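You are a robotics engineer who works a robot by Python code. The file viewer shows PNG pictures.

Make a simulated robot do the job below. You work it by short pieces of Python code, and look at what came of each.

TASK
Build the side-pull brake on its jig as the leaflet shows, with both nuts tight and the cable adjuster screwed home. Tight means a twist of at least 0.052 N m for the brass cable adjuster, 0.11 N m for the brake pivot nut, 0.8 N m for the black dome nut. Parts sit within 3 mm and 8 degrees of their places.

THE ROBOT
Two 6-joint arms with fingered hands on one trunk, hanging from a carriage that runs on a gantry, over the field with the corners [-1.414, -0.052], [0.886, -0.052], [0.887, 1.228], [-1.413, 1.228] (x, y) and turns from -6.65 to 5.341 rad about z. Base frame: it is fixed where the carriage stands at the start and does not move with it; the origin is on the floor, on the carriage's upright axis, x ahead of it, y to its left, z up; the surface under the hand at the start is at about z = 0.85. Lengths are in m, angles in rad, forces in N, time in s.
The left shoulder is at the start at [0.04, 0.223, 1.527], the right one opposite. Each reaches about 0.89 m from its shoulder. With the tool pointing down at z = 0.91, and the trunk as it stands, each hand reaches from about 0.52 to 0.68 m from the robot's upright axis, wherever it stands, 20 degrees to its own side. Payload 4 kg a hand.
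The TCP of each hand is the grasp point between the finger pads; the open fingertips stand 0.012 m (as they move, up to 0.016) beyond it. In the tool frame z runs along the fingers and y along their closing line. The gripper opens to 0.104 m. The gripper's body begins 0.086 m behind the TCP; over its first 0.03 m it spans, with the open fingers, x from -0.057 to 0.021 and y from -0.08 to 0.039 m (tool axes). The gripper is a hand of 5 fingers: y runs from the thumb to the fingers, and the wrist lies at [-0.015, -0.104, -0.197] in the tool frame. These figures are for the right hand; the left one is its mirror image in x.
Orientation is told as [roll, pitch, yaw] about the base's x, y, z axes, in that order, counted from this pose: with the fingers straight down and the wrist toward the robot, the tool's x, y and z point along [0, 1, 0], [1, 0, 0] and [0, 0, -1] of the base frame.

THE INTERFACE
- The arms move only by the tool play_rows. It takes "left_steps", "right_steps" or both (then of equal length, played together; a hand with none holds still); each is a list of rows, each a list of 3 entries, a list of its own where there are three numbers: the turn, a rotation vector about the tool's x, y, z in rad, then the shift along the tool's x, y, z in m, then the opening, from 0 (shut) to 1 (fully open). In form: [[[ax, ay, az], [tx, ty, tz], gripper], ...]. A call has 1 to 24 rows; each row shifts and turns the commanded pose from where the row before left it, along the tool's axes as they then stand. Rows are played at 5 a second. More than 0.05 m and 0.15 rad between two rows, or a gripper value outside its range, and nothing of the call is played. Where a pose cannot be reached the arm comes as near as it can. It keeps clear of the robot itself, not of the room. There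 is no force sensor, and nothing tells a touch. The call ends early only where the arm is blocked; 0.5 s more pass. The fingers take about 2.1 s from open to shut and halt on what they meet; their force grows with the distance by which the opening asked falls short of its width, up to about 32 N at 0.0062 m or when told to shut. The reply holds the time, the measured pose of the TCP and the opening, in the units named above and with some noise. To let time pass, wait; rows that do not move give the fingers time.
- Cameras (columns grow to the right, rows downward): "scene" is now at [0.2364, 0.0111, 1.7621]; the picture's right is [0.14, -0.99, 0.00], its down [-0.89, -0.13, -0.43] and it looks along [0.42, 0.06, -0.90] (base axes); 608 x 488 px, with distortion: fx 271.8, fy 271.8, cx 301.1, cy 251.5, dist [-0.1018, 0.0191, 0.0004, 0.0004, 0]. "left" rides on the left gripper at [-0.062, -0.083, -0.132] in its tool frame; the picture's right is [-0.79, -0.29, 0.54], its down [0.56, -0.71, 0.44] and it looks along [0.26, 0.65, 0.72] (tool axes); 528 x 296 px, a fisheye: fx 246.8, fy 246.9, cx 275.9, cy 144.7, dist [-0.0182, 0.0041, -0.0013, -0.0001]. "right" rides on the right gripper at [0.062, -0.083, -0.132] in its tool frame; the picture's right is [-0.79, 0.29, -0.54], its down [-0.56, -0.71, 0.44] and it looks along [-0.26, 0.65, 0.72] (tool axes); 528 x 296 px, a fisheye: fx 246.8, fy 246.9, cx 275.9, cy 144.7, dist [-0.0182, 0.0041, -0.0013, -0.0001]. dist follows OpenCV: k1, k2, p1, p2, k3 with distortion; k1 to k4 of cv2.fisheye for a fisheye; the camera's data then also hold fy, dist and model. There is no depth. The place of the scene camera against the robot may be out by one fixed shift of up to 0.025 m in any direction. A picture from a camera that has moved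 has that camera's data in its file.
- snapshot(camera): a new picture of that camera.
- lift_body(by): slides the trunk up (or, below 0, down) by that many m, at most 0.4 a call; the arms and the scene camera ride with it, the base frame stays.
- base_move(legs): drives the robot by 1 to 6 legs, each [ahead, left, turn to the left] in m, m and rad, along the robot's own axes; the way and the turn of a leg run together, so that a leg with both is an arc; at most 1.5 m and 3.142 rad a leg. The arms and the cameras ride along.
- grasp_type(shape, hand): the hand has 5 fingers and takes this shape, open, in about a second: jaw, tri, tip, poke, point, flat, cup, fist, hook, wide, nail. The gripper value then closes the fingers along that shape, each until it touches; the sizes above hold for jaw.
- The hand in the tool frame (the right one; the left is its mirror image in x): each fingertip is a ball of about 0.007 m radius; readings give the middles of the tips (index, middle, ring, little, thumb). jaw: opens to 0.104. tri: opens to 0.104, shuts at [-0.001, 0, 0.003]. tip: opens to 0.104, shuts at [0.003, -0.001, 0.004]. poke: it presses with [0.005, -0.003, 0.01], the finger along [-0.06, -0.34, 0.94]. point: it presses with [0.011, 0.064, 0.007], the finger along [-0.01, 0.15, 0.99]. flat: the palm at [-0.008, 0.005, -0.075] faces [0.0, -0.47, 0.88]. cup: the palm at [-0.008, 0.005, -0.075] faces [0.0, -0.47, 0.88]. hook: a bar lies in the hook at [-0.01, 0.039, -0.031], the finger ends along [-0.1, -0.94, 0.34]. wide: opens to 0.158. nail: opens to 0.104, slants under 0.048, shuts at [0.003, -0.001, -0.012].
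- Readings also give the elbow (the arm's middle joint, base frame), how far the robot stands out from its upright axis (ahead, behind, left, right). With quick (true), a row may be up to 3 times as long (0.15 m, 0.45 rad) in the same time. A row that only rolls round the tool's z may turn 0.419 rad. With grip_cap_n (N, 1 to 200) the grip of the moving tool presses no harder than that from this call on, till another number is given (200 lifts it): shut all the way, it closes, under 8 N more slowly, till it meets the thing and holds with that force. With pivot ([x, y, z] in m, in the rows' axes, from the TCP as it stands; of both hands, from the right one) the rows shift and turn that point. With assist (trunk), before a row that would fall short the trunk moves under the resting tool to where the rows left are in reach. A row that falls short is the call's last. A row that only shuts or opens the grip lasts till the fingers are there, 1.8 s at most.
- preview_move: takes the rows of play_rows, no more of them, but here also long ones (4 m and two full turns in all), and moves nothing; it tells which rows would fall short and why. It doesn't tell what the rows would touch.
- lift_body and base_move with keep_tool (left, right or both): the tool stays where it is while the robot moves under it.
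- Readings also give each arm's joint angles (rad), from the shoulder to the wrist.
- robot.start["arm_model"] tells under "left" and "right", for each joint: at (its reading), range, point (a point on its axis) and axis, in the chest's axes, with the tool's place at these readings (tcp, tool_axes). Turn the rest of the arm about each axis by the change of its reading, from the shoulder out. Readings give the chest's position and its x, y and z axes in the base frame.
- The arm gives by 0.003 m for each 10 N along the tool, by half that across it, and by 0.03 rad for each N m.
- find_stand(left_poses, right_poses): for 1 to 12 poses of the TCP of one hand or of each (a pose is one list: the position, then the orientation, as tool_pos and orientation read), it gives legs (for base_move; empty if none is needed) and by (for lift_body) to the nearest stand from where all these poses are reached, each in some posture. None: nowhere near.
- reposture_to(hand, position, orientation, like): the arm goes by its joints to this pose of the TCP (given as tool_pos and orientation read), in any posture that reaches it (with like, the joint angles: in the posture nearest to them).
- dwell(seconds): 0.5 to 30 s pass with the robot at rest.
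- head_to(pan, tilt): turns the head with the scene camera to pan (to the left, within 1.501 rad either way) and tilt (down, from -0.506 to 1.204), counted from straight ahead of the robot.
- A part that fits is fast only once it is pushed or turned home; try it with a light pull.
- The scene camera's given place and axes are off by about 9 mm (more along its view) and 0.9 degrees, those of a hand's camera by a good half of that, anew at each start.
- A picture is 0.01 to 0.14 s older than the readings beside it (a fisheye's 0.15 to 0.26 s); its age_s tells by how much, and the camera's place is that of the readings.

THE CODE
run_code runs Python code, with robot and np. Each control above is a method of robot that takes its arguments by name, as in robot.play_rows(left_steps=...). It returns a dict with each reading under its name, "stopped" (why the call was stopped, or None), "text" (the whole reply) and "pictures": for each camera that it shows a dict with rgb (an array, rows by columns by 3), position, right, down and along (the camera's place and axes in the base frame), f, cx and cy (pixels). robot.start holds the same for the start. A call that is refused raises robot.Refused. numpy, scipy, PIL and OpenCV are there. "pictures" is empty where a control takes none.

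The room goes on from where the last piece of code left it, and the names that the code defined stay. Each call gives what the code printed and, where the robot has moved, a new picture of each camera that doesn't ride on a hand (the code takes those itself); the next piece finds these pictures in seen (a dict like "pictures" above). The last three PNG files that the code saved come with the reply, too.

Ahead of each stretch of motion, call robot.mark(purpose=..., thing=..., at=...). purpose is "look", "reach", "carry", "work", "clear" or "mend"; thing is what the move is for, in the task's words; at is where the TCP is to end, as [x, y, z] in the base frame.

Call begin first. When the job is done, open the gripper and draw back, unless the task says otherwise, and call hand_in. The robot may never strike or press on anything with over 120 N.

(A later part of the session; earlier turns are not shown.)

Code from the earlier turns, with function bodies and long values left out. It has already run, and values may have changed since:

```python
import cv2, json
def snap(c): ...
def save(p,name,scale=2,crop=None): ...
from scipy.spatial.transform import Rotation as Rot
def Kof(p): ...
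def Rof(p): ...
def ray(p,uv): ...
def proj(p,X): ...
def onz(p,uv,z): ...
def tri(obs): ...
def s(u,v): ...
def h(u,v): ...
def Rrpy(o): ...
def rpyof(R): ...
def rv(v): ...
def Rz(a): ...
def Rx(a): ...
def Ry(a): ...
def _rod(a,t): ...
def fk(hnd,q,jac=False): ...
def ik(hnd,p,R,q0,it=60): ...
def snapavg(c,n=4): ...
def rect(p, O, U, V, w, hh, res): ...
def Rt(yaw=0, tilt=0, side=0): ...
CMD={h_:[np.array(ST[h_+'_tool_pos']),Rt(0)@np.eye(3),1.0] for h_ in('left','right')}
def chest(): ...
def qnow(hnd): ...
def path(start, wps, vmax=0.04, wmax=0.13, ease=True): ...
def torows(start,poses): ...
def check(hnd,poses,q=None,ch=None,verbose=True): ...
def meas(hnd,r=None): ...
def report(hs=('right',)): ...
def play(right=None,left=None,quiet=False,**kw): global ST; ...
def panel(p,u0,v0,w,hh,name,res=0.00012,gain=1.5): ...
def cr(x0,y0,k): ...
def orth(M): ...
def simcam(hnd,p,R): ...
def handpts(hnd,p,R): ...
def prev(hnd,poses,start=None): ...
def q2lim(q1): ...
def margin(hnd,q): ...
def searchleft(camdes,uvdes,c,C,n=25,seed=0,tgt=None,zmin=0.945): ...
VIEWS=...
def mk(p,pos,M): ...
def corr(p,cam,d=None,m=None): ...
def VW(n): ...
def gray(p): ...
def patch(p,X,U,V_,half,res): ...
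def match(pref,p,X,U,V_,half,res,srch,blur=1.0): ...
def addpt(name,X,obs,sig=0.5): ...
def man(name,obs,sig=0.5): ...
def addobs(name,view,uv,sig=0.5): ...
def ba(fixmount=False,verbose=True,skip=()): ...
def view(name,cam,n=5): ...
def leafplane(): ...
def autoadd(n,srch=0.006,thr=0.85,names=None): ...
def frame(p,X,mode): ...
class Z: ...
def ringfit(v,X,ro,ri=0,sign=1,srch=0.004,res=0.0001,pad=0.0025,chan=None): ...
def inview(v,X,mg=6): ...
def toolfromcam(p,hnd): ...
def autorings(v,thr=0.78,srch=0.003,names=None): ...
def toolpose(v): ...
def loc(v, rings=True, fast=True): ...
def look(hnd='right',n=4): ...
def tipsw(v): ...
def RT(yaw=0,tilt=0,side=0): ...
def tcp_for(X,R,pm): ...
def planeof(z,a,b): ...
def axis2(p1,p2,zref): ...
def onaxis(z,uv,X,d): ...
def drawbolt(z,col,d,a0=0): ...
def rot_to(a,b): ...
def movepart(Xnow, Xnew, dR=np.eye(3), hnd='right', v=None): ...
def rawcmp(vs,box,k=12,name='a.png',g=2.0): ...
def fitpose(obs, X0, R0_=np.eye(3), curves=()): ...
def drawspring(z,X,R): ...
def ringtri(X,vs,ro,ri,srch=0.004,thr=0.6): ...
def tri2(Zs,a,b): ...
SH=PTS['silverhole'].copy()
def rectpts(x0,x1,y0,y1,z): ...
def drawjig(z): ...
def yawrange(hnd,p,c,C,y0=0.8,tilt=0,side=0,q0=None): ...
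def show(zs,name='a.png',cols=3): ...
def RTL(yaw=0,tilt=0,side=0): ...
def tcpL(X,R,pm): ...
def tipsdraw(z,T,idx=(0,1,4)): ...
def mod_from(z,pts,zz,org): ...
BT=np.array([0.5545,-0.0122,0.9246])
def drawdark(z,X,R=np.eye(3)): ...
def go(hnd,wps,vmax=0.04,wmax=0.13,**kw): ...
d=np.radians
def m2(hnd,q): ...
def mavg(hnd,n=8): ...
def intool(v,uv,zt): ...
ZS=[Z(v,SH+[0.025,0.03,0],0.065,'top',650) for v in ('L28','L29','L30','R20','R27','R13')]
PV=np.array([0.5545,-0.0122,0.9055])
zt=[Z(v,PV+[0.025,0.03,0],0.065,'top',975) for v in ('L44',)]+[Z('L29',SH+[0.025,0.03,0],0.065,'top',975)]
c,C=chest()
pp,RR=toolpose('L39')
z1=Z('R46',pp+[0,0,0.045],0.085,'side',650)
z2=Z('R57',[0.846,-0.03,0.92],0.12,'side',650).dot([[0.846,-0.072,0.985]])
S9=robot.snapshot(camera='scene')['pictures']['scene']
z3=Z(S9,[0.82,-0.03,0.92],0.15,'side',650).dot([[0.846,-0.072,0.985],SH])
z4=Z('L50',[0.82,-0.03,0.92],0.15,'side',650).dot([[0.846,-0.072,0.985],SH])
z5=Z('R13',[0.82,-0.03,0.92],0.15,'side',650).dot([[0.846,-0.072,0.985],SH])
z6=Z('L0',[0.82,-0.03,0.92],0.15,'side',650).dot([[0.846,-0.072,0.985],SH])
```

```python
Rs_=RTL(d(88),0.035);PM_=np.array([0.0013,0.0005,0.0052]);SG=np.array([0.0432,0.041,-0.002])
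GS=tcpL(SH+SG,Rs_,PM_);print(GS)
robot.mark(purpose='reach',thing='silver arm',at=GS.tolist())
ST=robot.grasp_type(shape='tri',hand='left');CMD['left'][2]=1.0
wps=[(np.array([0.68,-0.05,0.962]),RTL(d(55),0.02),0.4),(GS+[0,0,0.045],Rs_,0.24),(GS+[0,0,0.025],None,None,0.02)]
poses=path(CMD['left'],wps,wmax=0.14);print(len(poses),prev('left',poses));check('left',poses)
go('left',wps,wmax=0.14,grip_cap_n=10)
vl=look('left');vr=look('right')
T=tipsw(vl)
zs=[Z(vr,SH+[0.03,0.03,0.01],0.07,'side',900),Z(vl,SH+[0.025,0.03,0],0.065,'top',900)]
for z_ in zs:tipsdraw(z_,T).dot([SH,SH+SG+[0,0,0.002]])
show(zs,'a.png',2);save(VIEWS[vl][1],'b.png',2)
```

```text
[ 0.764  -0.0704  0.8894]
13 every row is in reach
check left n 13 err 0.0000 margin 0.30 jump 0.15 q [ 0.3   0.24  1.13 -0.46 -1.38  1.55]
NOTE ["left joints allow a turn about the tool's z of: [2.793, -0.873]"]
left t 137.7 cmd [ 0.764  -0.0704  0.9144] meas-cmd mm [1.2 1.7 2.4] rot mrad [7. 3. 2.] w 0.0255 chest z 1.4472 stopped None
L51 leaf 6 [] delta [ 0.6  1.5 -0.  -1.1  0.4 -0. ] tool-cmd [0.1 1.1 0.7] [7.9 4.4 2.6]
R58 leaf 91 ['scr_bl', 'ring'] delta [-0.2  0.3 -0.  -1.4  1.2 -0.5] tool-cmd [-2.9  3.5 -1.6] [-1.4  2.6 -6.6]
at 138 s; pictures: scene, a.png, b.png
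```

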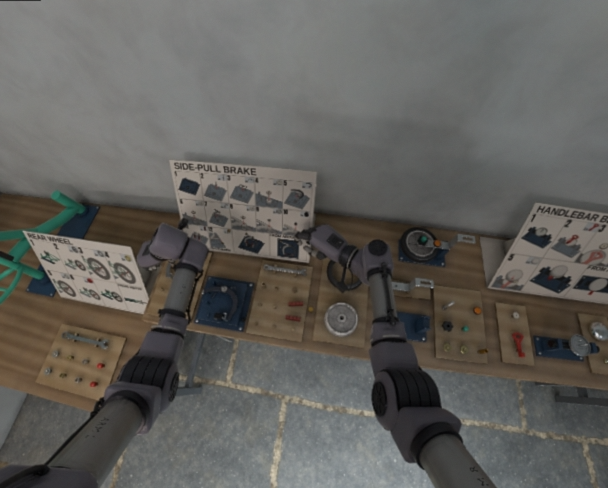

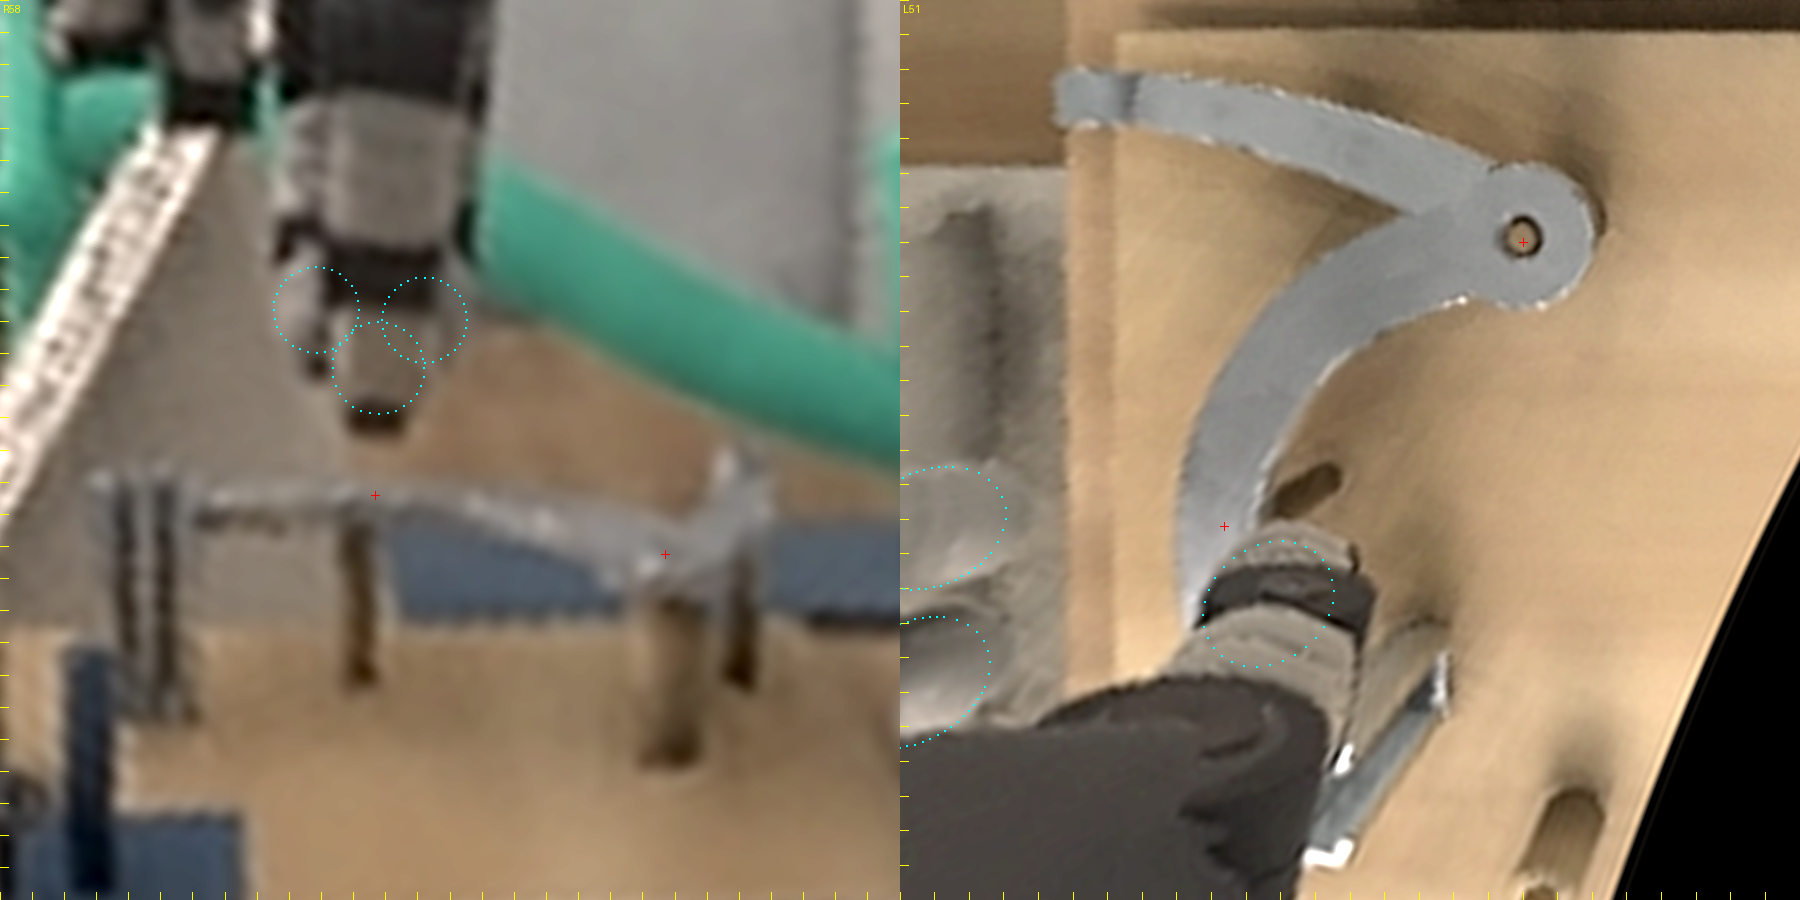

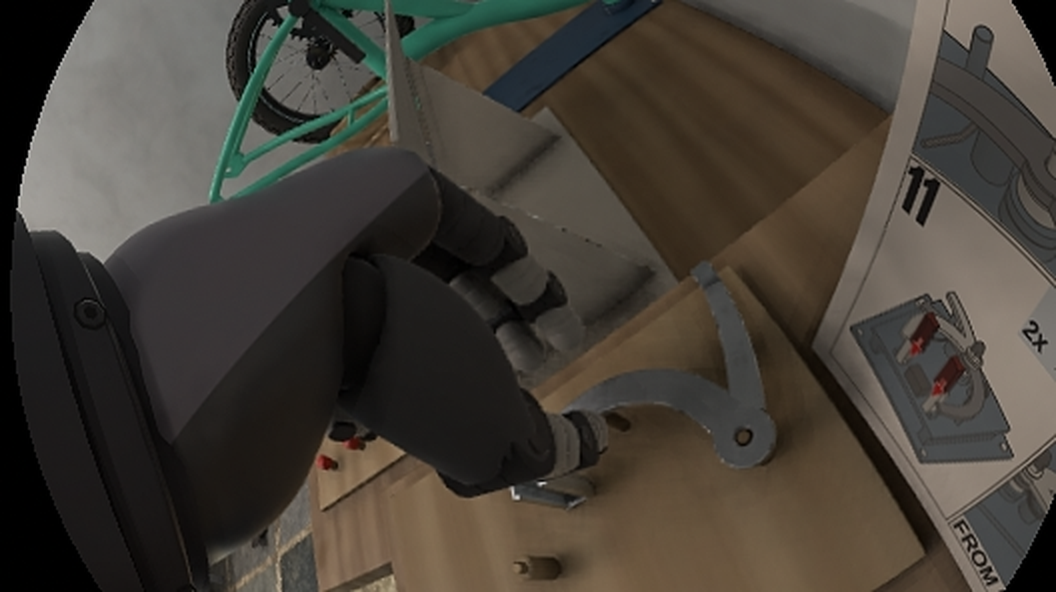

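```python
SH2=np.array([0.7199,-0.1101,0.8872])
zS=Z('L51',SH2+[0.025,0.03,0],0.065,'top',900)
Xg=np.array([0.7639,-0.068,0.8852])
b_=toolpose(vl)[0]-CMD['left'][0]
GS=Xg-Rs_@PM_-b_;print(GS)
go('left',[(GS+[0,0,0.012],None,None,0.014),(GS,None,None,0.006)])
vl=look('left');vr=look('right')
T=tipsw(vl);print(T[[0,1,4]])
zs=[Z(vr,Xg,0.03,'side',650),Z(vl,Xg,0.03,'side',650),zS]
for z_ in zs[:2]:tipsdraw(z_,T).dot([Xg])
show(zs[:2],'a.png',2);show([zS],'b.png')
```

```text
[ 0.763  -0.0704  0.8897]
NOTE ["left joints allow a turn about the tool's z of: [2.618, -0.873]"]
left t 138.7 cmd [ 0.763  -0.0704  0.8897] meas-cmd mm [0.1 1.6 1.5] rot mrad [7. 3. 2.] w 0.0254 chest z 1.4472 stopped None
L52 leaf 6 [] delta [ 0.3  0.7  0.  -0.7  0.2  0.3] tool-cmd [0.9 0.3 0. ] [7.  4.6 3.1]
R59 leaf 90 ['scr_bl', 'ring'] delta [-0.5 -0.2 -0.  -1.   1.  -0.4] tool-cmd [-2.7  3.3 -1.4] [-1.7  2.4 -6.6]
[[ 0.7841 -0.0779  0.8861]
 [ 0.7836 -0.0607  0.8875]
 [ 0.744  -0.0689  0.8856]]
at 139 s; pictures: scene, a.png, b.png
```

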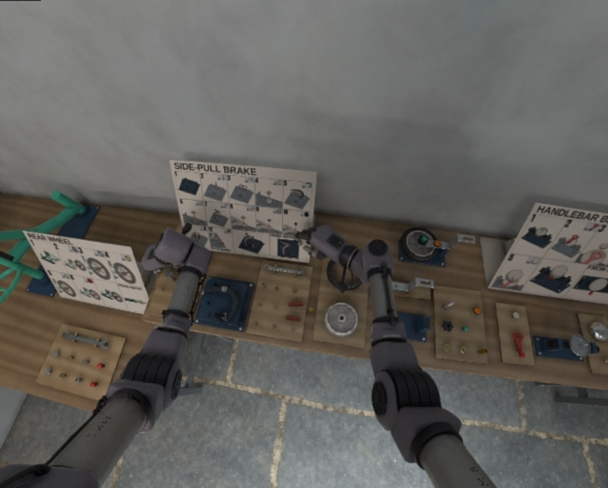

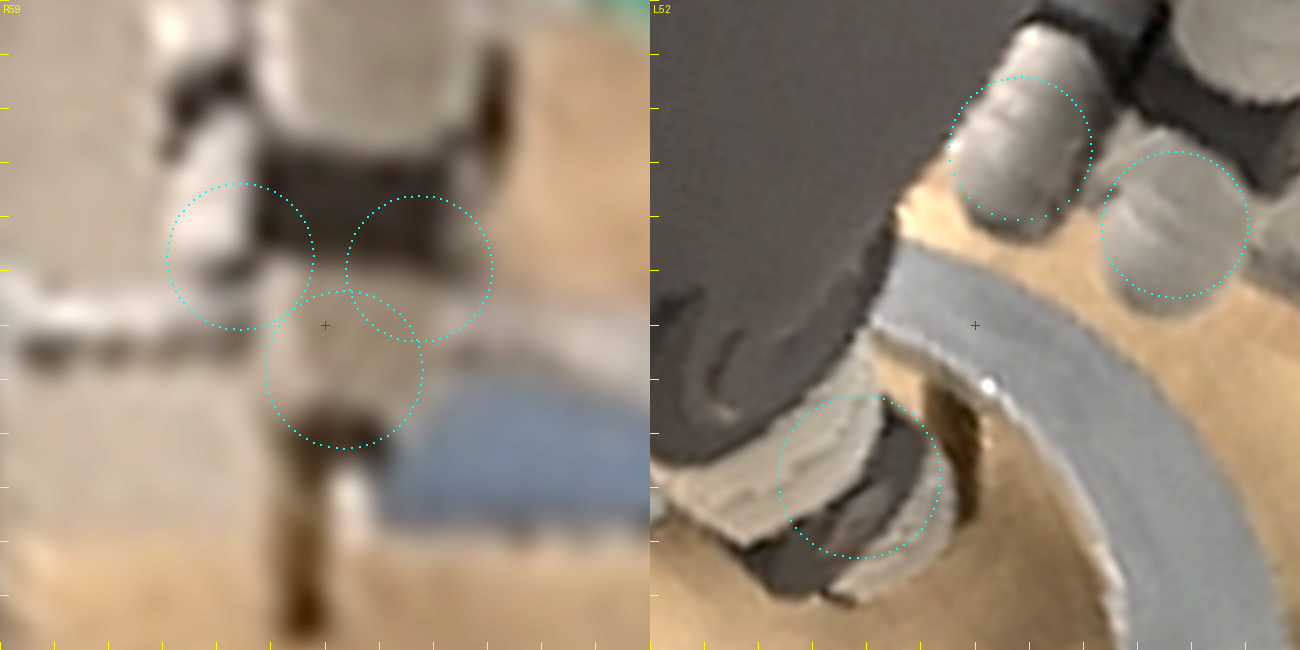

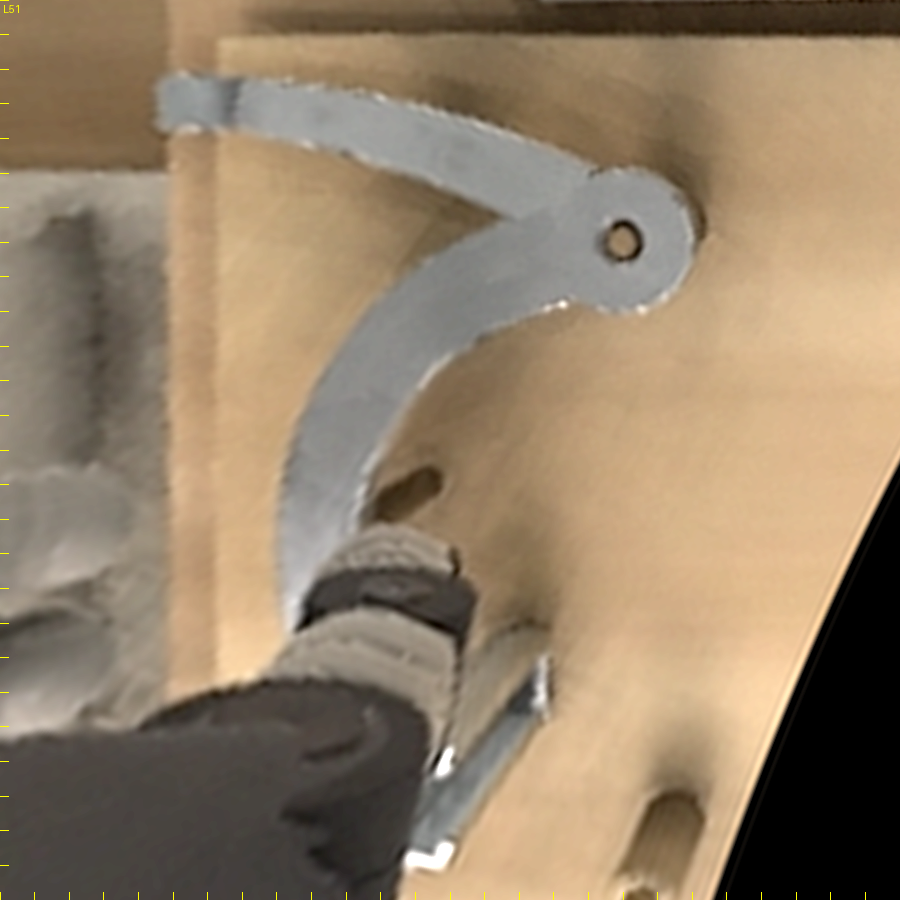

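```python
p0,R0c,_=CMD['left']
play(left=[(p0,R0c,0.08)]*2,grip_cap_n=10);print(ST['left_fingertips'])
vl0=look('left')
robot.mark(purpose='carry',thing='silver arm',at=[0.598,0.027,0.915])
go('left',[(p0+[0,0,0.012],None,None,0.004),(p0+[0,0,0.04],None,None,0.014)])
print(ST['left_fingertips'])
vl=look('left');vr=look('right')
zs=[Z(vr,SH2+[0.03,0.03,0.03],0.07,'side',900),Z(vl,SH2+[0.025,0.03,0.04],0.065,'top',900),]
show(zs,'a.png',2)
rawcmp(['L52',vl0,vl],(250,110,400,260),k=4,name='b.png',g=1.5)
```

```text
NOTE ["left joints allow a turn about the tool's z of: [2.618, -0.873]"]
left t 140.4 cmd [ 0.763  -0.0704  0.8897] meas-cmd mm [0.1 1.9 1.4] rot mrad [8. 4. 0.] w 0.01 chest z 1.4472 stopped None
[[-0.0066, 0.0102, 0.0045], [0.0098, 0.0108, 0.0035], [0.0264, -0.0068, -0.0623], [0.0423, -0.0104, -0.068], [0.0001, -0.0119, 0.002]]
L53 leaf 6 [] delta [ 0.2  0.6  0.1 -0.6  0.1  0.1] tool-cmd [ 0.9  0.4 -0.3] [6.9 4.3 2.6]
NOTE ["left joints allow a turn about the tool's z of: [2.967, -1.047]"]
left t 141.9 cmd [ 0.763  -0.0704  0.9297] meas-cmd mm [0.3 1.7 1.9] rot mrad [8. 4. 0.] w 0.0099 chest z 1.4472 stopped None
[[-0.0066, 0.0102, 0.0045], [0.0098, 0.0108, 0.0035], [0.0273, -0.0041, -0.0661], [0.0429, -0.0067, -0.0714], [0.0001, -0.0119, 0.002]]
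L54 leaf 7 [] delta [-0.7  2.6 -0.4 -1.7 -0.4  0.2] tool-cmd [0.8 0.8 0.2] [6.1 5.7 1.1]
R60 leaf 90 ['scr_bl', 'ring'] delta [-0.7 -0.4  0.3 -0.9  0.9 -0.1] tool-cmd [-2.7  3.2 -1.3] [-1.7  2.2 -6. ]
at 142 s; pictures: scene, a.png, b.png
```

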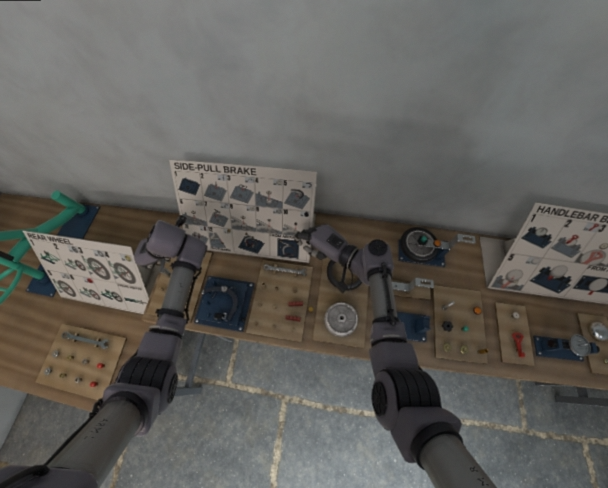

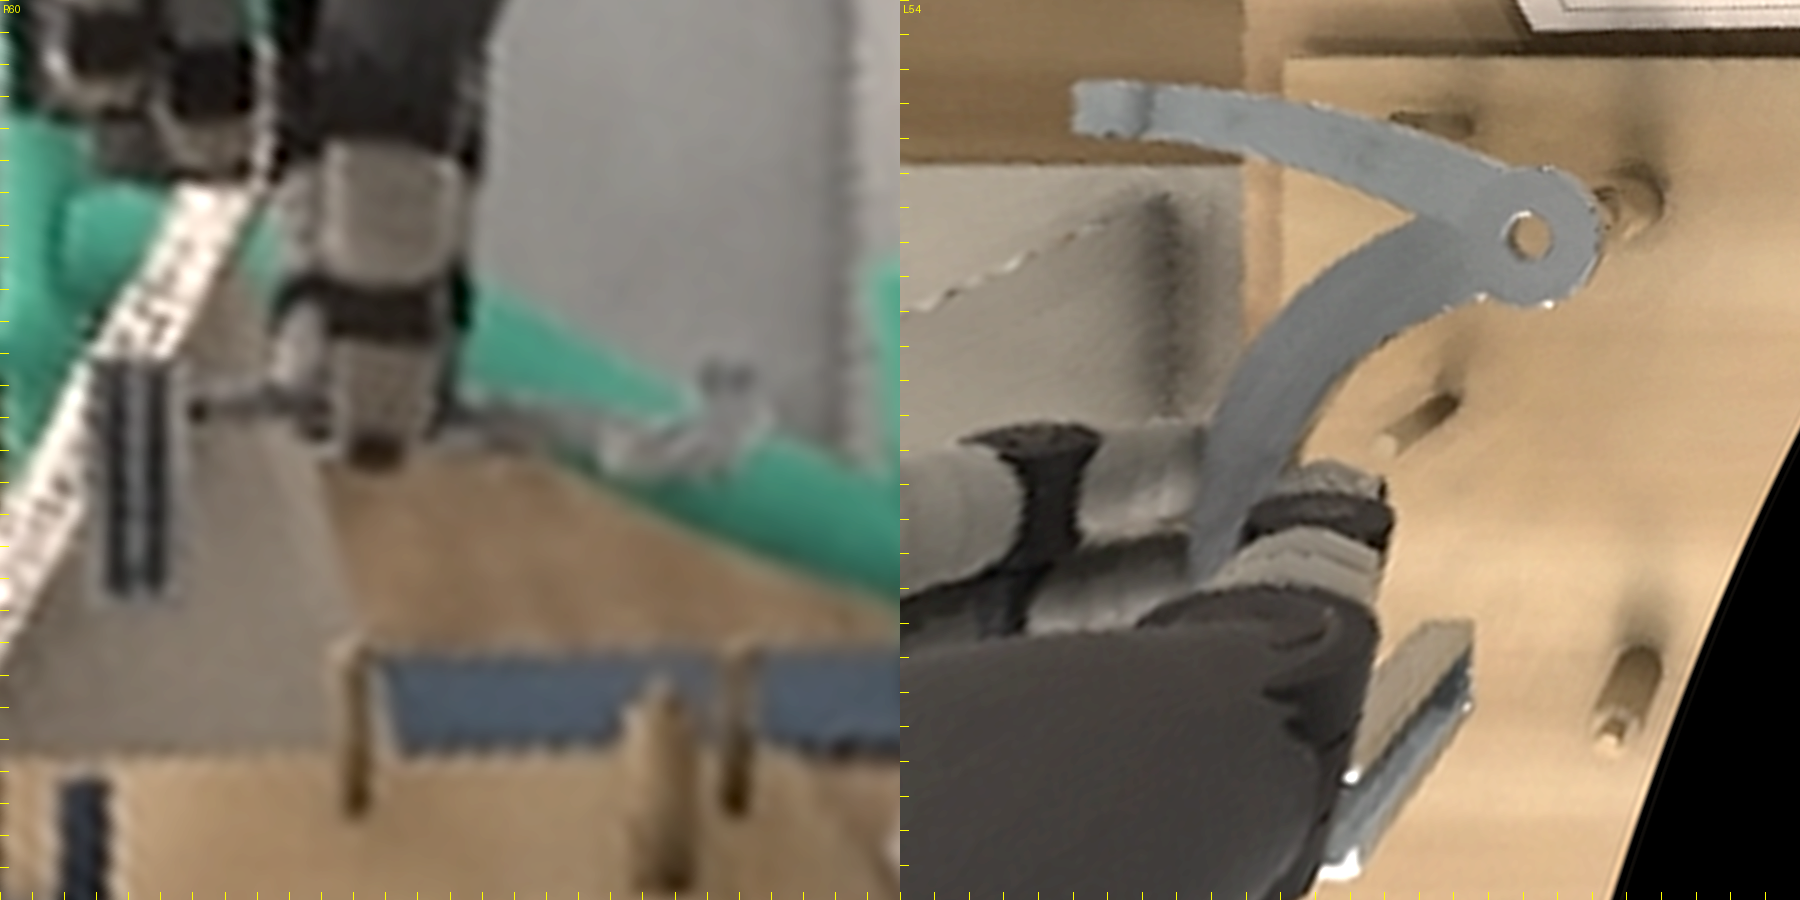

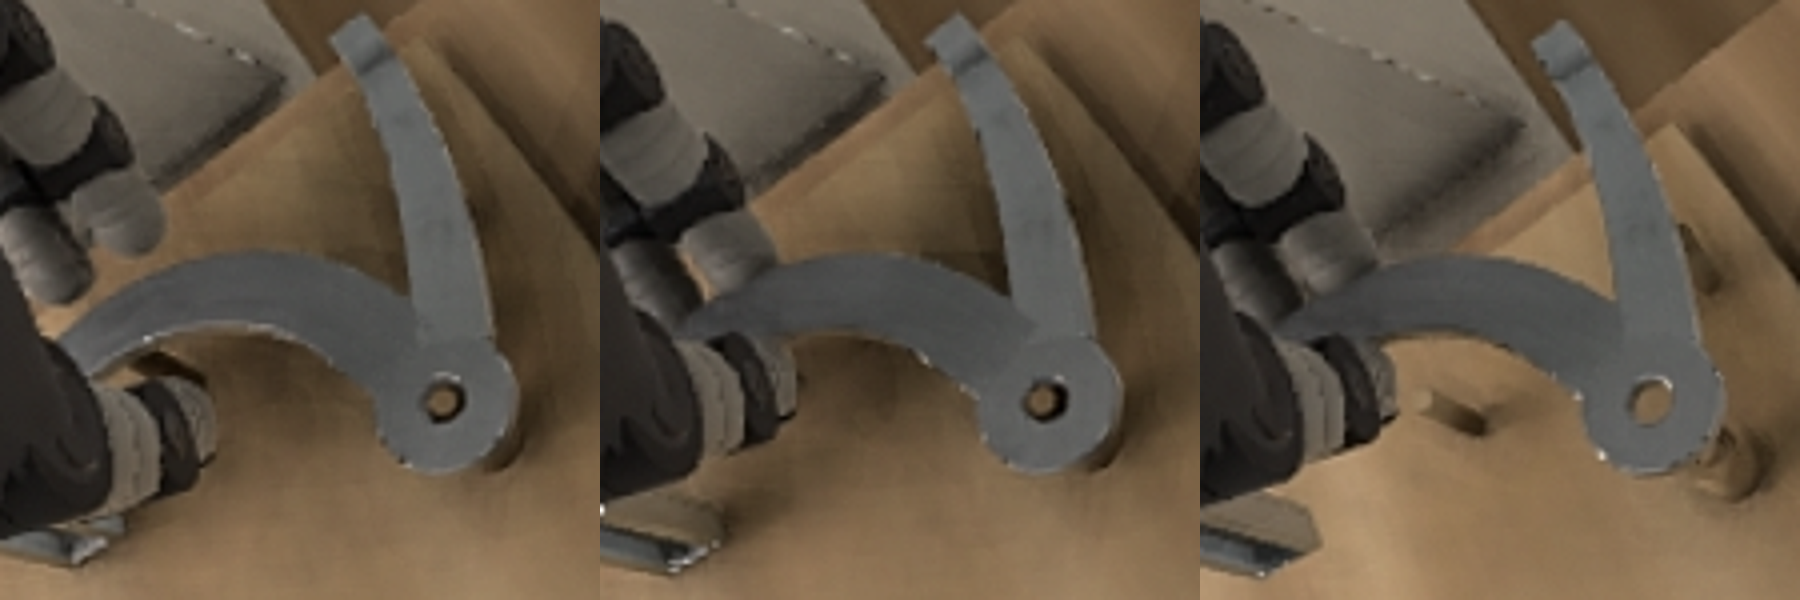

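```python
def mod2(z_,pts): return mod_from(z_,pts,SH2[2],SH2)
SO=mod2(zS,[(515,217),(470,233),(420,264),(370,311),(325,372),(294,435),(279,500),(278,560),(284,620)])
SI=mod2(zS,[(562,303),(510,319),(460,348),(420,385),(385,440),(362,495)])
SL1=mod2(zS,[(590,168),(530,140),(460,115),(380,94),(300,80),(245,76)])
SL2=mod2(zS,[(510,216),(440,185),(370,160),(300,142),(245,132)])
SHOLD=np.array([[0.0218,0.0704,0.0075],[0.0308,0.0704,0.0075],[0.0308,0.0866,0.0075],[0.0218,0.0866,0.0075],[0.0218,0.0704,0.0075]])
def drawsilver(z_,X,R=np.eye(3)):
    z_.circ(X,0.0033,R=R,n=12).circ(X,0.0105,R=R)
    for M in (SO,SI,SL1,SL2):z_.line(X+M@R.T)
    z_.line(X+SHOLD@R.T,(255,255,0)).line(X+(SHOLD+[0,0,-0.038])@R.T,(255,0,255))
    return z_
zs=[drawsilver(Z('L51',SH2+[0.025,0.035,0],0.065,'top',650),SH2),drawsilver(Z('L29',SH2+[0.025,0.035,0],0.065,'top',650),SH2),drawsilver(Z('R58',SH2+[0.025,0.035,0],0.065,'side',650),SH2),
 drawsilver(Z('L54',SH2+[0.025,0.035,0.04],0.065,'top',650),SH2+[0,0,0.04]),drawsilver(Z('L52',SH2+[0.025,0.035,0],0.065,'top',650),SH2),drawsilver(Z('R60',SH2+[0.025,0.035,0.04],0.065,'side',650),SH2+[0,0,0.04])]
show(zs,'a.png',3)
```

```text
at 142 s; pictures: a.png
```

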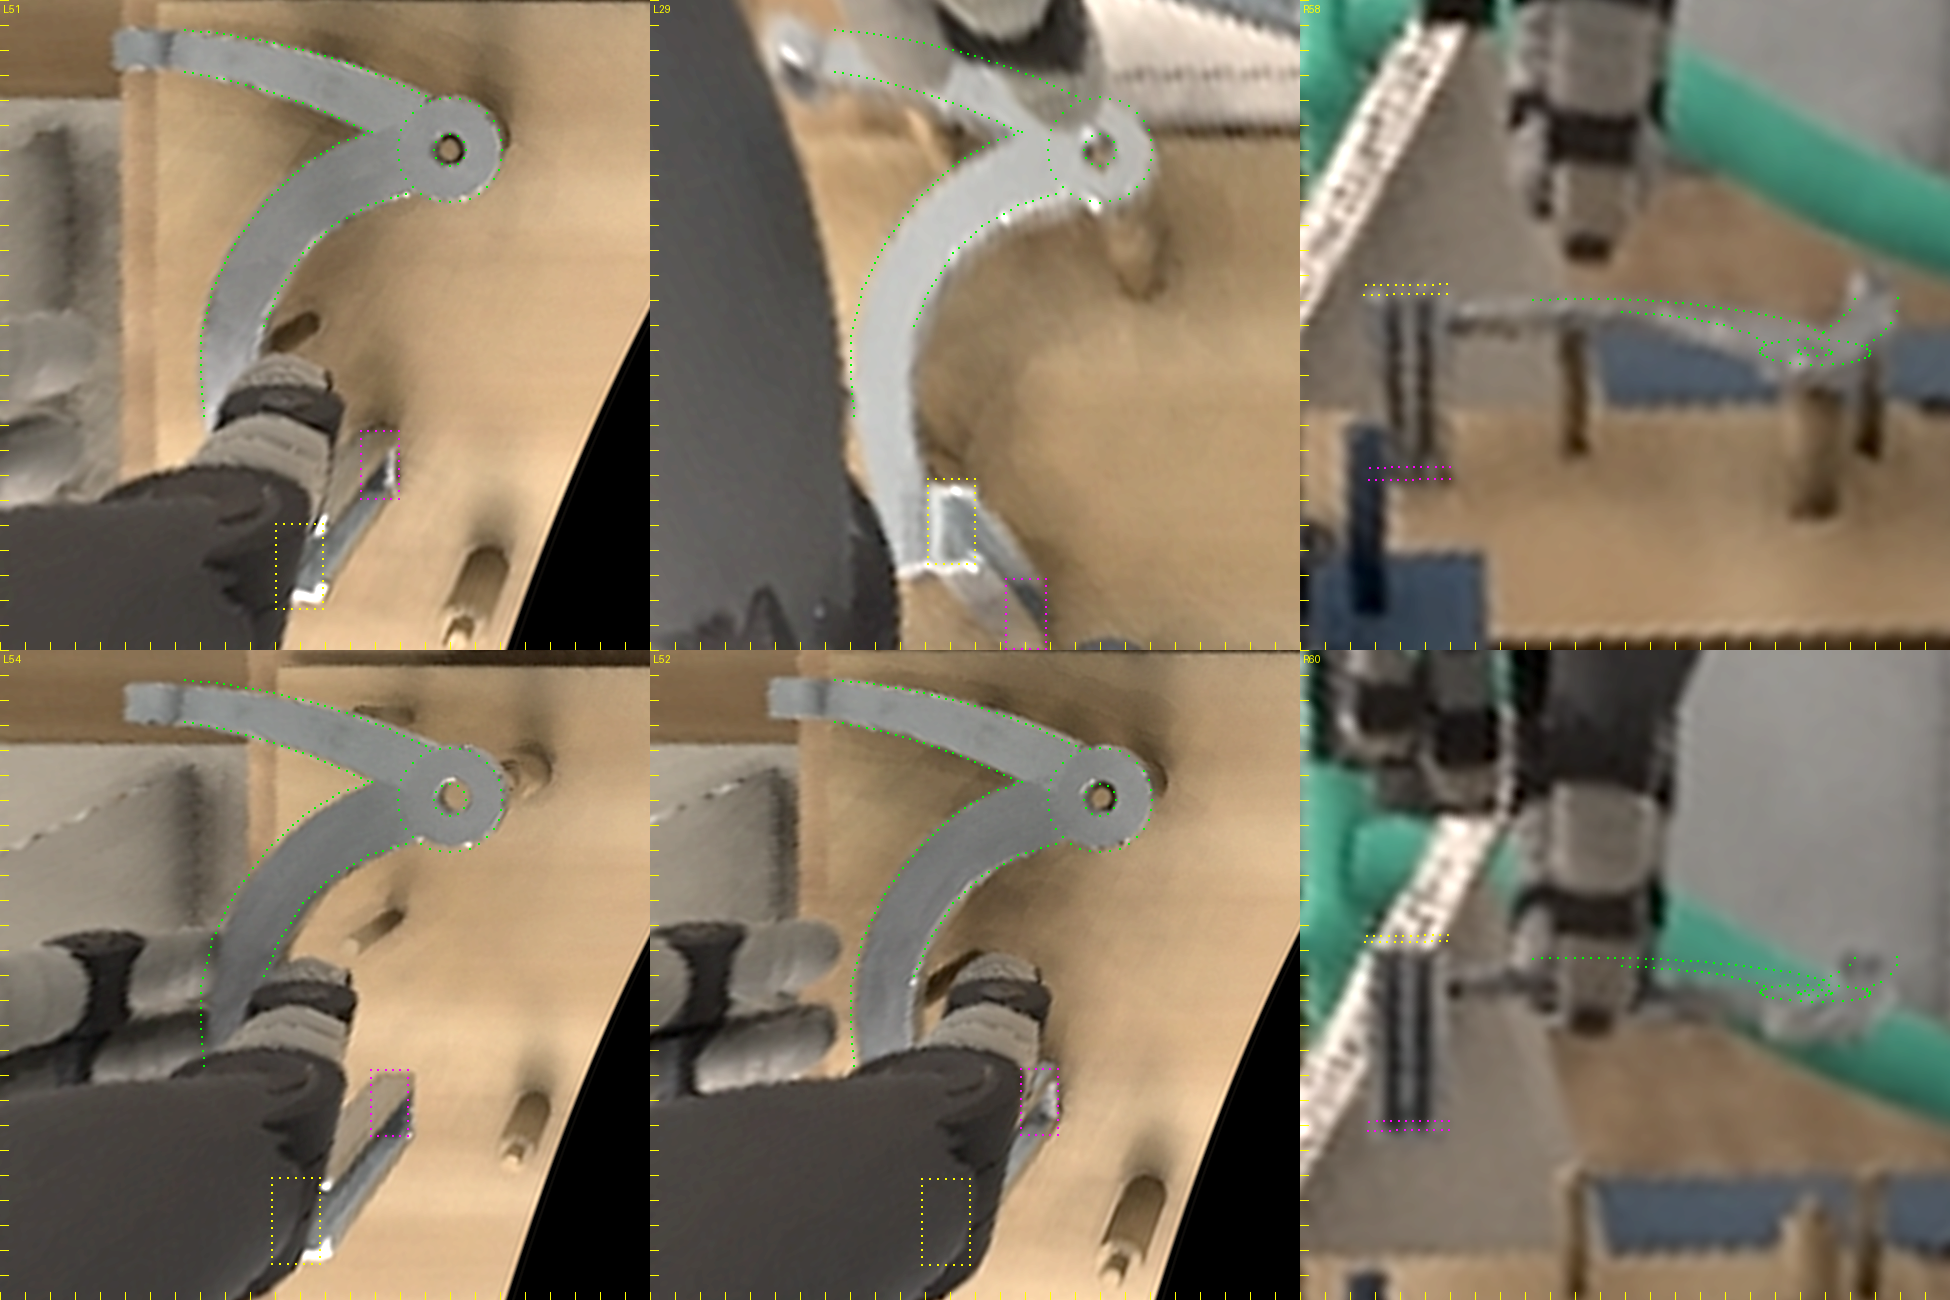

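```python
def edgepts(v,X,R,curves,srch=0.003,step=0.004):
    # find the strongest edge across each model curve
    p=VW(v);g=cv2.GaussianBlur(p['rgb'].astype(np.float32),(0,0),0.6);out=[]
    from scipy.ndimage import map_coordinates
    for M in curves:
        L_=np.r_[0,np.cumsum(np.linalg.norm(np.diff(M,axis=0),axis=1))]
        for s_ in np.arange(0.002,L_[-1],step):
            m=np.array([np.interp(s_,L_,M[:,k]) for k in range(3)]);m2_=np.array([np.interp(s_+0.001,L_,M[:,k]) for k in range(3)])
            t=m2_-m
            if np.linalg.norm(t)<1e-6:continue
            t/=np.linalg.norm(t);n=np.array([-t[1],t[0],0]);a=np.linspace(-srch,srch,61)
            uv=proj(p,X+(m+a[:,None]*n)@R.T)
            col=np.stack([map_coordinates(g[...,k],[uv[:,1],uv[:,0]],order=1) for k in range(3)],1)
            s2=(col[:,2]-col[:,0])/(col.sum(1)+30);gr=np.abs(np.gradient(cv2.GaussianBlur(s2[:,None],(0,0),2)[:,0]))
            i=gr.argmax()
            if 3<i<57 and gr[i]>0.004:out.append((p,uv[i],M))
    return out
th=np.linspace(0.6,2*np.pi-0.9,25);HUBC=0.0105*np.c_[-np.cos(th-np.pi),-np.sin(th-np.pi),0*th]
def fitsilver(v,X,R=np.eye(3),extra=(),nso=6):
    for it in range(2):
        cv_=edgepts(v,X,R,[SO[:nso],SL1,SL2,HUBC[2:-2]],srch=0.003 if it==0 else 0.0015)
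        X,R=fitpose(list(extra),X,R,curves=cv_)
    return X,R
for v,dz in (('L52',0),('L53',0),('L54',0.04)):
    X_,R_=fitsilver(v,SH2+[0,0,dz]);pp,RR=toolpose(v)
    print(v,X_,np.degrees(Rot.from_matrix(R_).as_rotvec()).round(1),'grip pt in tool',(RR.T@(X_+R_@[0.044,0.042,-0.002]-pp)*1000).round(1))
T=tipsw('L54')
zs=[tipsdraw(Z(v,[0.764,-0.068,zz],0.025,'side',650),tipsw(vv)) for v,vv,zz in (('L53','L53',0.885),('L54','L54',0.925),('R60','L54',0.925))]
show(zs,'a.png',3)
```

```text
res [0.9 0.8 0.4 0.2 0.2 0.4 0.3 0.2 0.4 0.  0.1 0.5 0.7 1.  0.2 0.7 0.3 0.  0.2 0.2 0.1 0.4 0.2 0.2 0.  0.6 0.7 0.3 0.2 0.5 0.3 0.2 0.1 0.2 0.4 0.1 0.3 0.4 0.1
 0.2 0.3 0.5 0.3 0.1 0.9]
res [0.5 0.3 0.3 0.  0.3 0.3 0.4 0.3 0.2 0.2 0.3 0.2 0.1 0.5 0.6 0.4 0.2 0.6 0.3 0.2 0.1 0.8]
L52 [ 0.7162 -0.1124  0.8996] [21.9 -0.4  0.8] grip pt in tool [ -2.1  -3.5 -24.3]
res [0.7 0.5 0.5 0.  0.5 0.8 0.  0.2 0.  0.6 0.3 0.7 0.8 0.1 0.5 0.3 0.1 0.2 0.3 0.1 0.1 0.4 0.  0.1 0.8 0.9 0.1 0.7 0.3 0.3 0.1 0.2 0.3 0.8 0.3 0.3 0.9 0.  0.1
 0.6 0.1 0.6 0.1 1.1]
res [0.3 0.1 0.7 0.7 0.2 0.1 0.7 0.3 0.7 0.  0.2 0.7 0.1 0.4 0.6 0.5 0.3 0.7 0.2 1.5 0.6 0.6 0.5 0.1 1.1]
L53 [ 0.7153 -0.1125  0.9002] [15.4  6.5  2.5] grip pt in tool [  0.9  -5.9 -15.7]
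res [0.9 1.  1.1 0.9 0.4 0.2 0.6 0.7 1.2 0.5 0.6 0.5 0.3 0.  0.2 0.8 0.4 0.2 0.3 0.6 0.6 0.2 0.  0.1 0.4 0.2 0.2 0.7 0.5 0.2 0.2 0.1 0.3 0.8 0.1 0.7 1.3 0.8 0.3
 0.1 0.3]
res [0.1 0.  0.2 0.1 0.2 0.2 0.3 0.3 0.  0.2 0. ]
L54 [ 0.7232 -0.1102  0.9052] [ 14.8 -55.    8.5] grip pt in tool [ -0.1 -23.6 -17.5]
at 142 s; pictures: a.png
```

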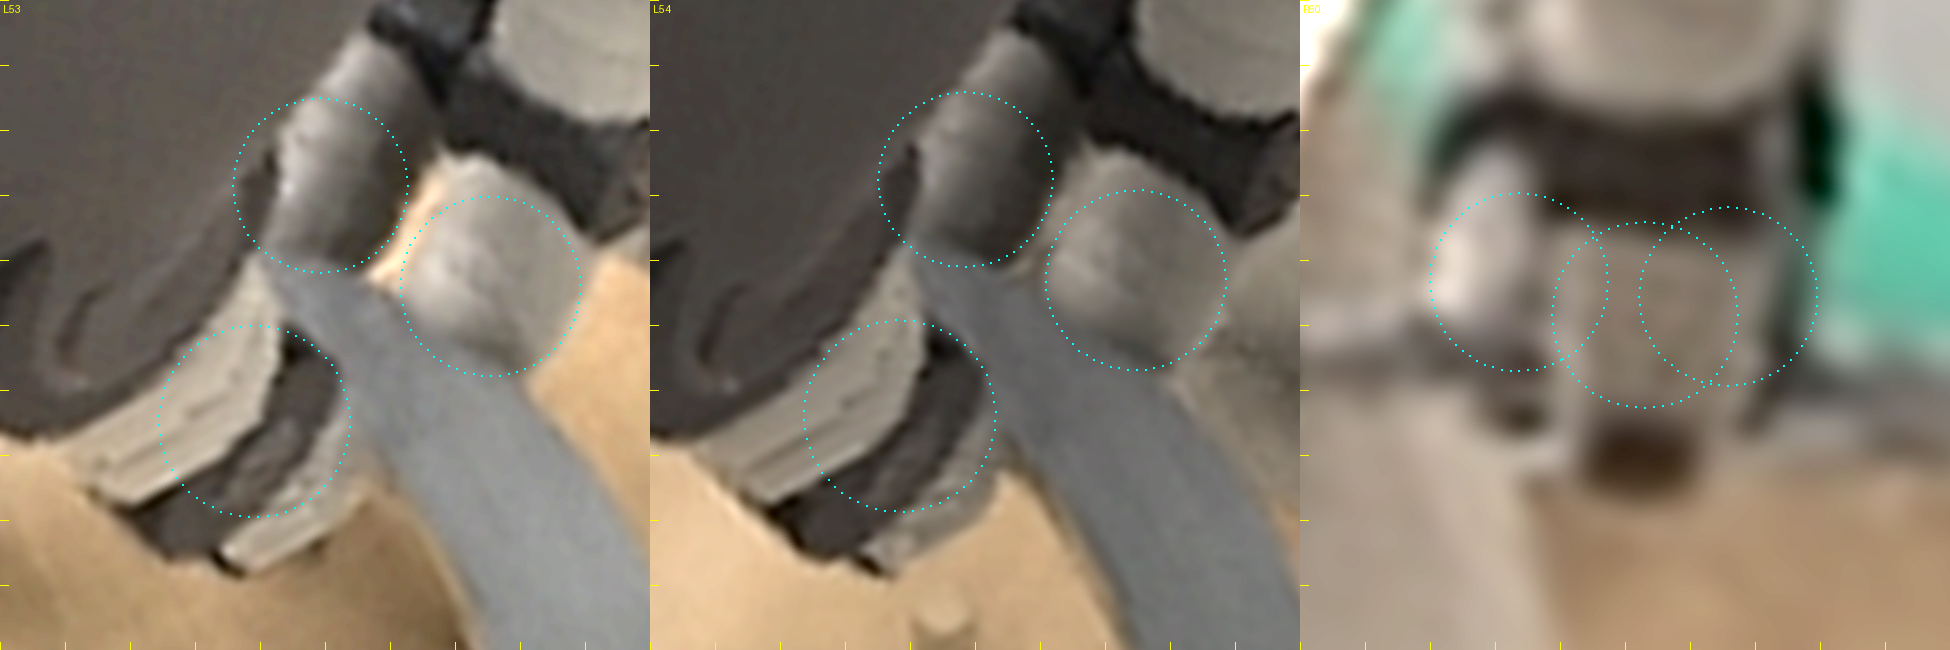

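```python
p0=CMD['left'][0]
go('left',[(p0+[-0.03,0.018,0.018],None,None,0.02)])
print(ST['left_fingertips'])
vl=look('left');vr=look('right')
def flow(v0,v1,boxes):
    o=[]
    for (x0,y0,x1,y1) in boxes:
        a=cv2.resize(VIEWS[v0][1]['rgb'],None,fx=8,fy=8,interpolation=cv2.INTER_CUBIC).astype(np.float32);b=cv2.resize(VIEWS[v1][1]['rgb'],None,fx=8,fy=8,interpolation=cv2.INTER_CUBIC).astype(np.float32)
        f=lambda im:(im[...,2]-im[...,0])/(im.sum(2)+30)
        a=f(a);b=f(b);t=a[y0*8:y1*8,x0*8:x1*8];m=cv2.matchTemplate(b[y0*8-40:y1*8+40,x0*8-40:x1*8+40],t,cv2.TM_CCOEFF_NORMED);j,i=np.unravel_index(m.argmax(),m.shape);o.append(((i-40)/8,(j-40)/8,round(float(m.max()),2)))
    return o
BX_=[(342,190,384,232),(330,112,356,136),(300,170,340,200)]
print(flow('L53','L54',BX_),flow('L54',vl,BX_))
rawcmp(['L53','L54',vl],(250,110,400,260),k=4,name='b.png',g=1.5)
```

```text
NOTE ["left joints allow a turn about the tool's z of: [3.665, -1.745]"]
left t 142.7 cmd [ 0.733  -0.0524  0.9477] meas-cmd mm [0.3 1.9 1.2] rot mrad [ 4. -1. -0.] w 0.0099 chest z 1.4472 stopped None
[[-0.0066, 0.0102, 0.0045], [0.0098, 0.0108, 0.0035], [0.0273, -0.0041, -0.0661], [0.0429, -0.0067, -0.0714], [0.0001, -0.0119, 0.002]]
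L55 leaf 11 [] delta [-0.5  1.7 -0.3 -0.9 -0.2  0.3] tool-cmd [ 0.5  0.5 -0.1] [5.4 0.8 0.2]
R61 leaf 89 ['scr_bl', 'ring'] delta [ 0.2 -0.2  0.4 -1.1  1.3 -0.4] tool-cmd [-2.9  3.6 -1.4] [-0.9  2.4 -5.8]
[(np.float64(1.25), np.float64(0.125), 0.98), (np.float64(1.125), np.float64(1.625), 0.97), (np.float64(1.5), np.float64(0.5), 0.95)] [(np.float64(0.0), np.float64(0.0), 0.99), (np.float64(0.125), np.float64(0.625), 0.87), (np.float64(1.75), np.float64(0.75), 0.96)]
at 143 s; pictures: scene, b.png
```

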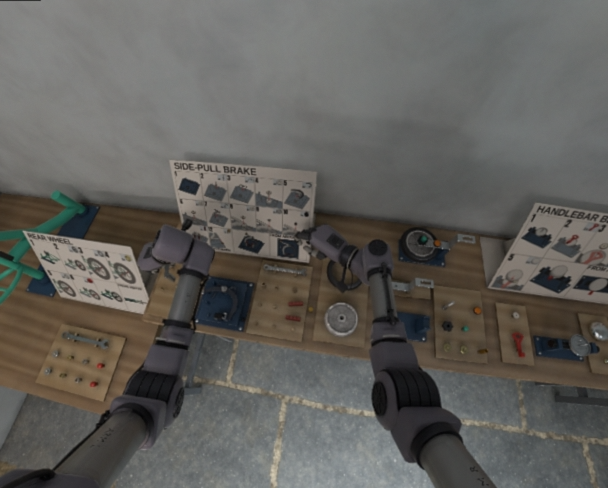

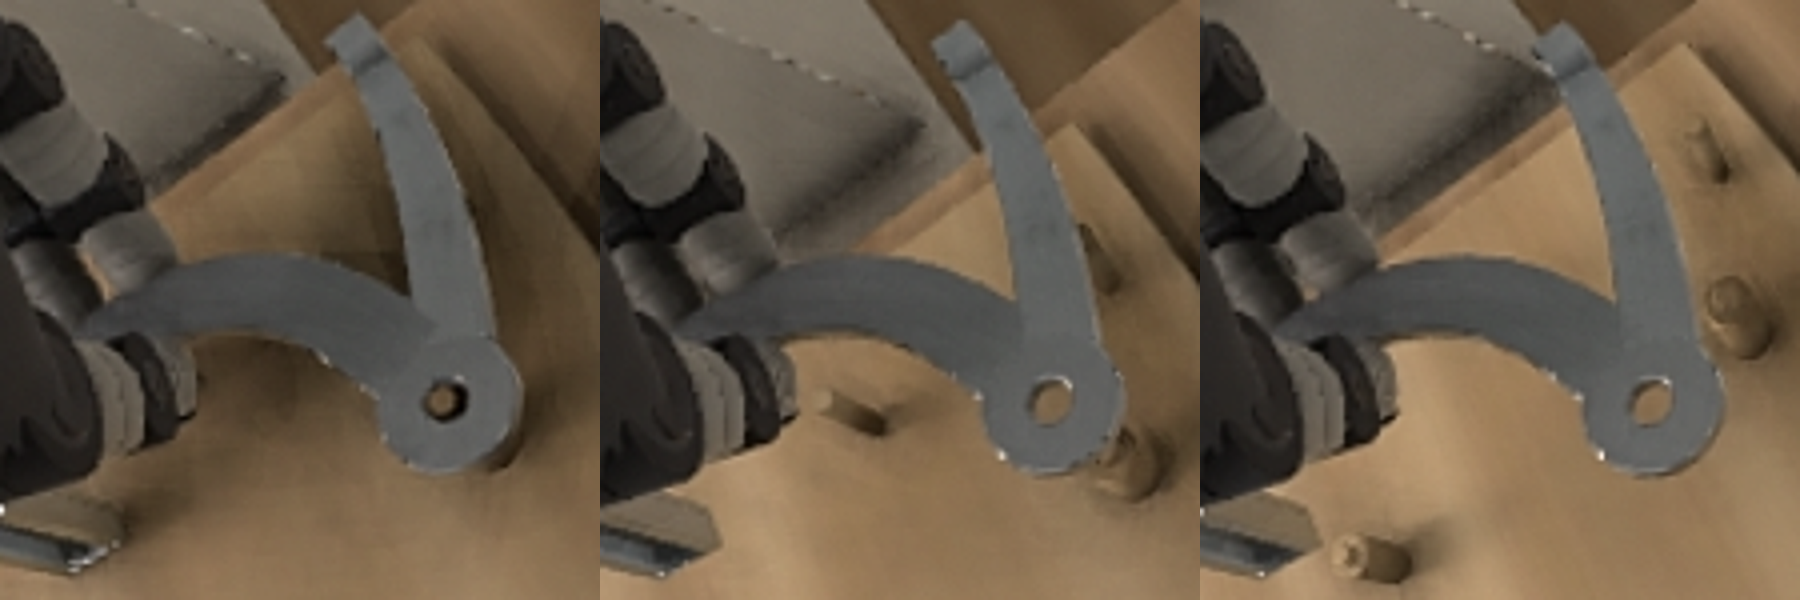

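```python
pp,RR=toolpose('L54');HubT=RR.T@(np.array([0.7197,-0.1106,0.9237])-pp);print(HubT)
pp,RR=toolpose(vl);Xh=pp+RR@HubT;print(Xh)
Xt=np.array([0.5545,-0.0122,0.938])
p1,R1_=movepart(Xh,Xt,np.eye(3),hnd='left',v=vl)
wps=[(p1+[0.03,-0.015,0.013],None,None,0.035),(p1+[0,0,0.01],None,None,0.02),(p1,None,None,0.01)]
poses=path(CMD['left'],wps);print(len(poses),prev('left',poses));check('left',poses)
go('left',wps)
vl=look('left');vr=look('right')
print(flow('L55',vl,BX_))
zs=[drawsilver(Z(vr,Xt+[0.025,0.03,-0.01],0.062,'side',975),Xt),drawsilver(Z(vl,Xt+[0.025,0.03,0],0.062,'top',975),Xt)]
for z_ in zs:z_.circ(BT,0.003,(255,0,0)).line(rectpts(0.5545+0.0322,0.5545+0.036,0.060,0.072,0.887),(255,0,0))
show(zs,'a.png',2);save(VIEWS[vl][1],'b.png',2)
```

```text
[-0.0426 -0.0428  0.0047]
[ 0.6894 -0.0929  0.9412]
7 every row is in reach
check left n 7 err 0.0000 margin 0.05 jump 0.09 q [-0.02 -0.14  1.66 -0.82 -1.59  1.49]
NOTE ["left joints allow a turn about the tool's z of: [3.491, -0.698]"]
left t 144.4 cmd [0.5982 0.0283 0.9445] meas-cmd mm [1.5 0.7 0.7] rot mrad [ 5. -0.  0.] w 0.0099 chest z 1.4472 stopped None
L56 leaf 10 ['scr_bl', 'scr_br'] delta [-2.1 -0.5 -1.2 -0.6 -0.5  1.2] tool-cmd [1.2 0.7 0.1] [3.9 0.9 2.8]
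R62 leaf 93 ['ring'] delta [-0.2 -0.2  0.1 -1.1  1.  -0.2] tool-cmd [-2.7  3.3 -1.3] [-1.3  2.4 -6.4]
[(np.float64(5.0), np.float64(-5.0), -0.12), (np.float64(0.75), np.float64(0.25), 0.91), (np.float64(1.625), np.float64(-5.0), 0.36)]
at 144 s; pictures: scene, a.png, b.png
```

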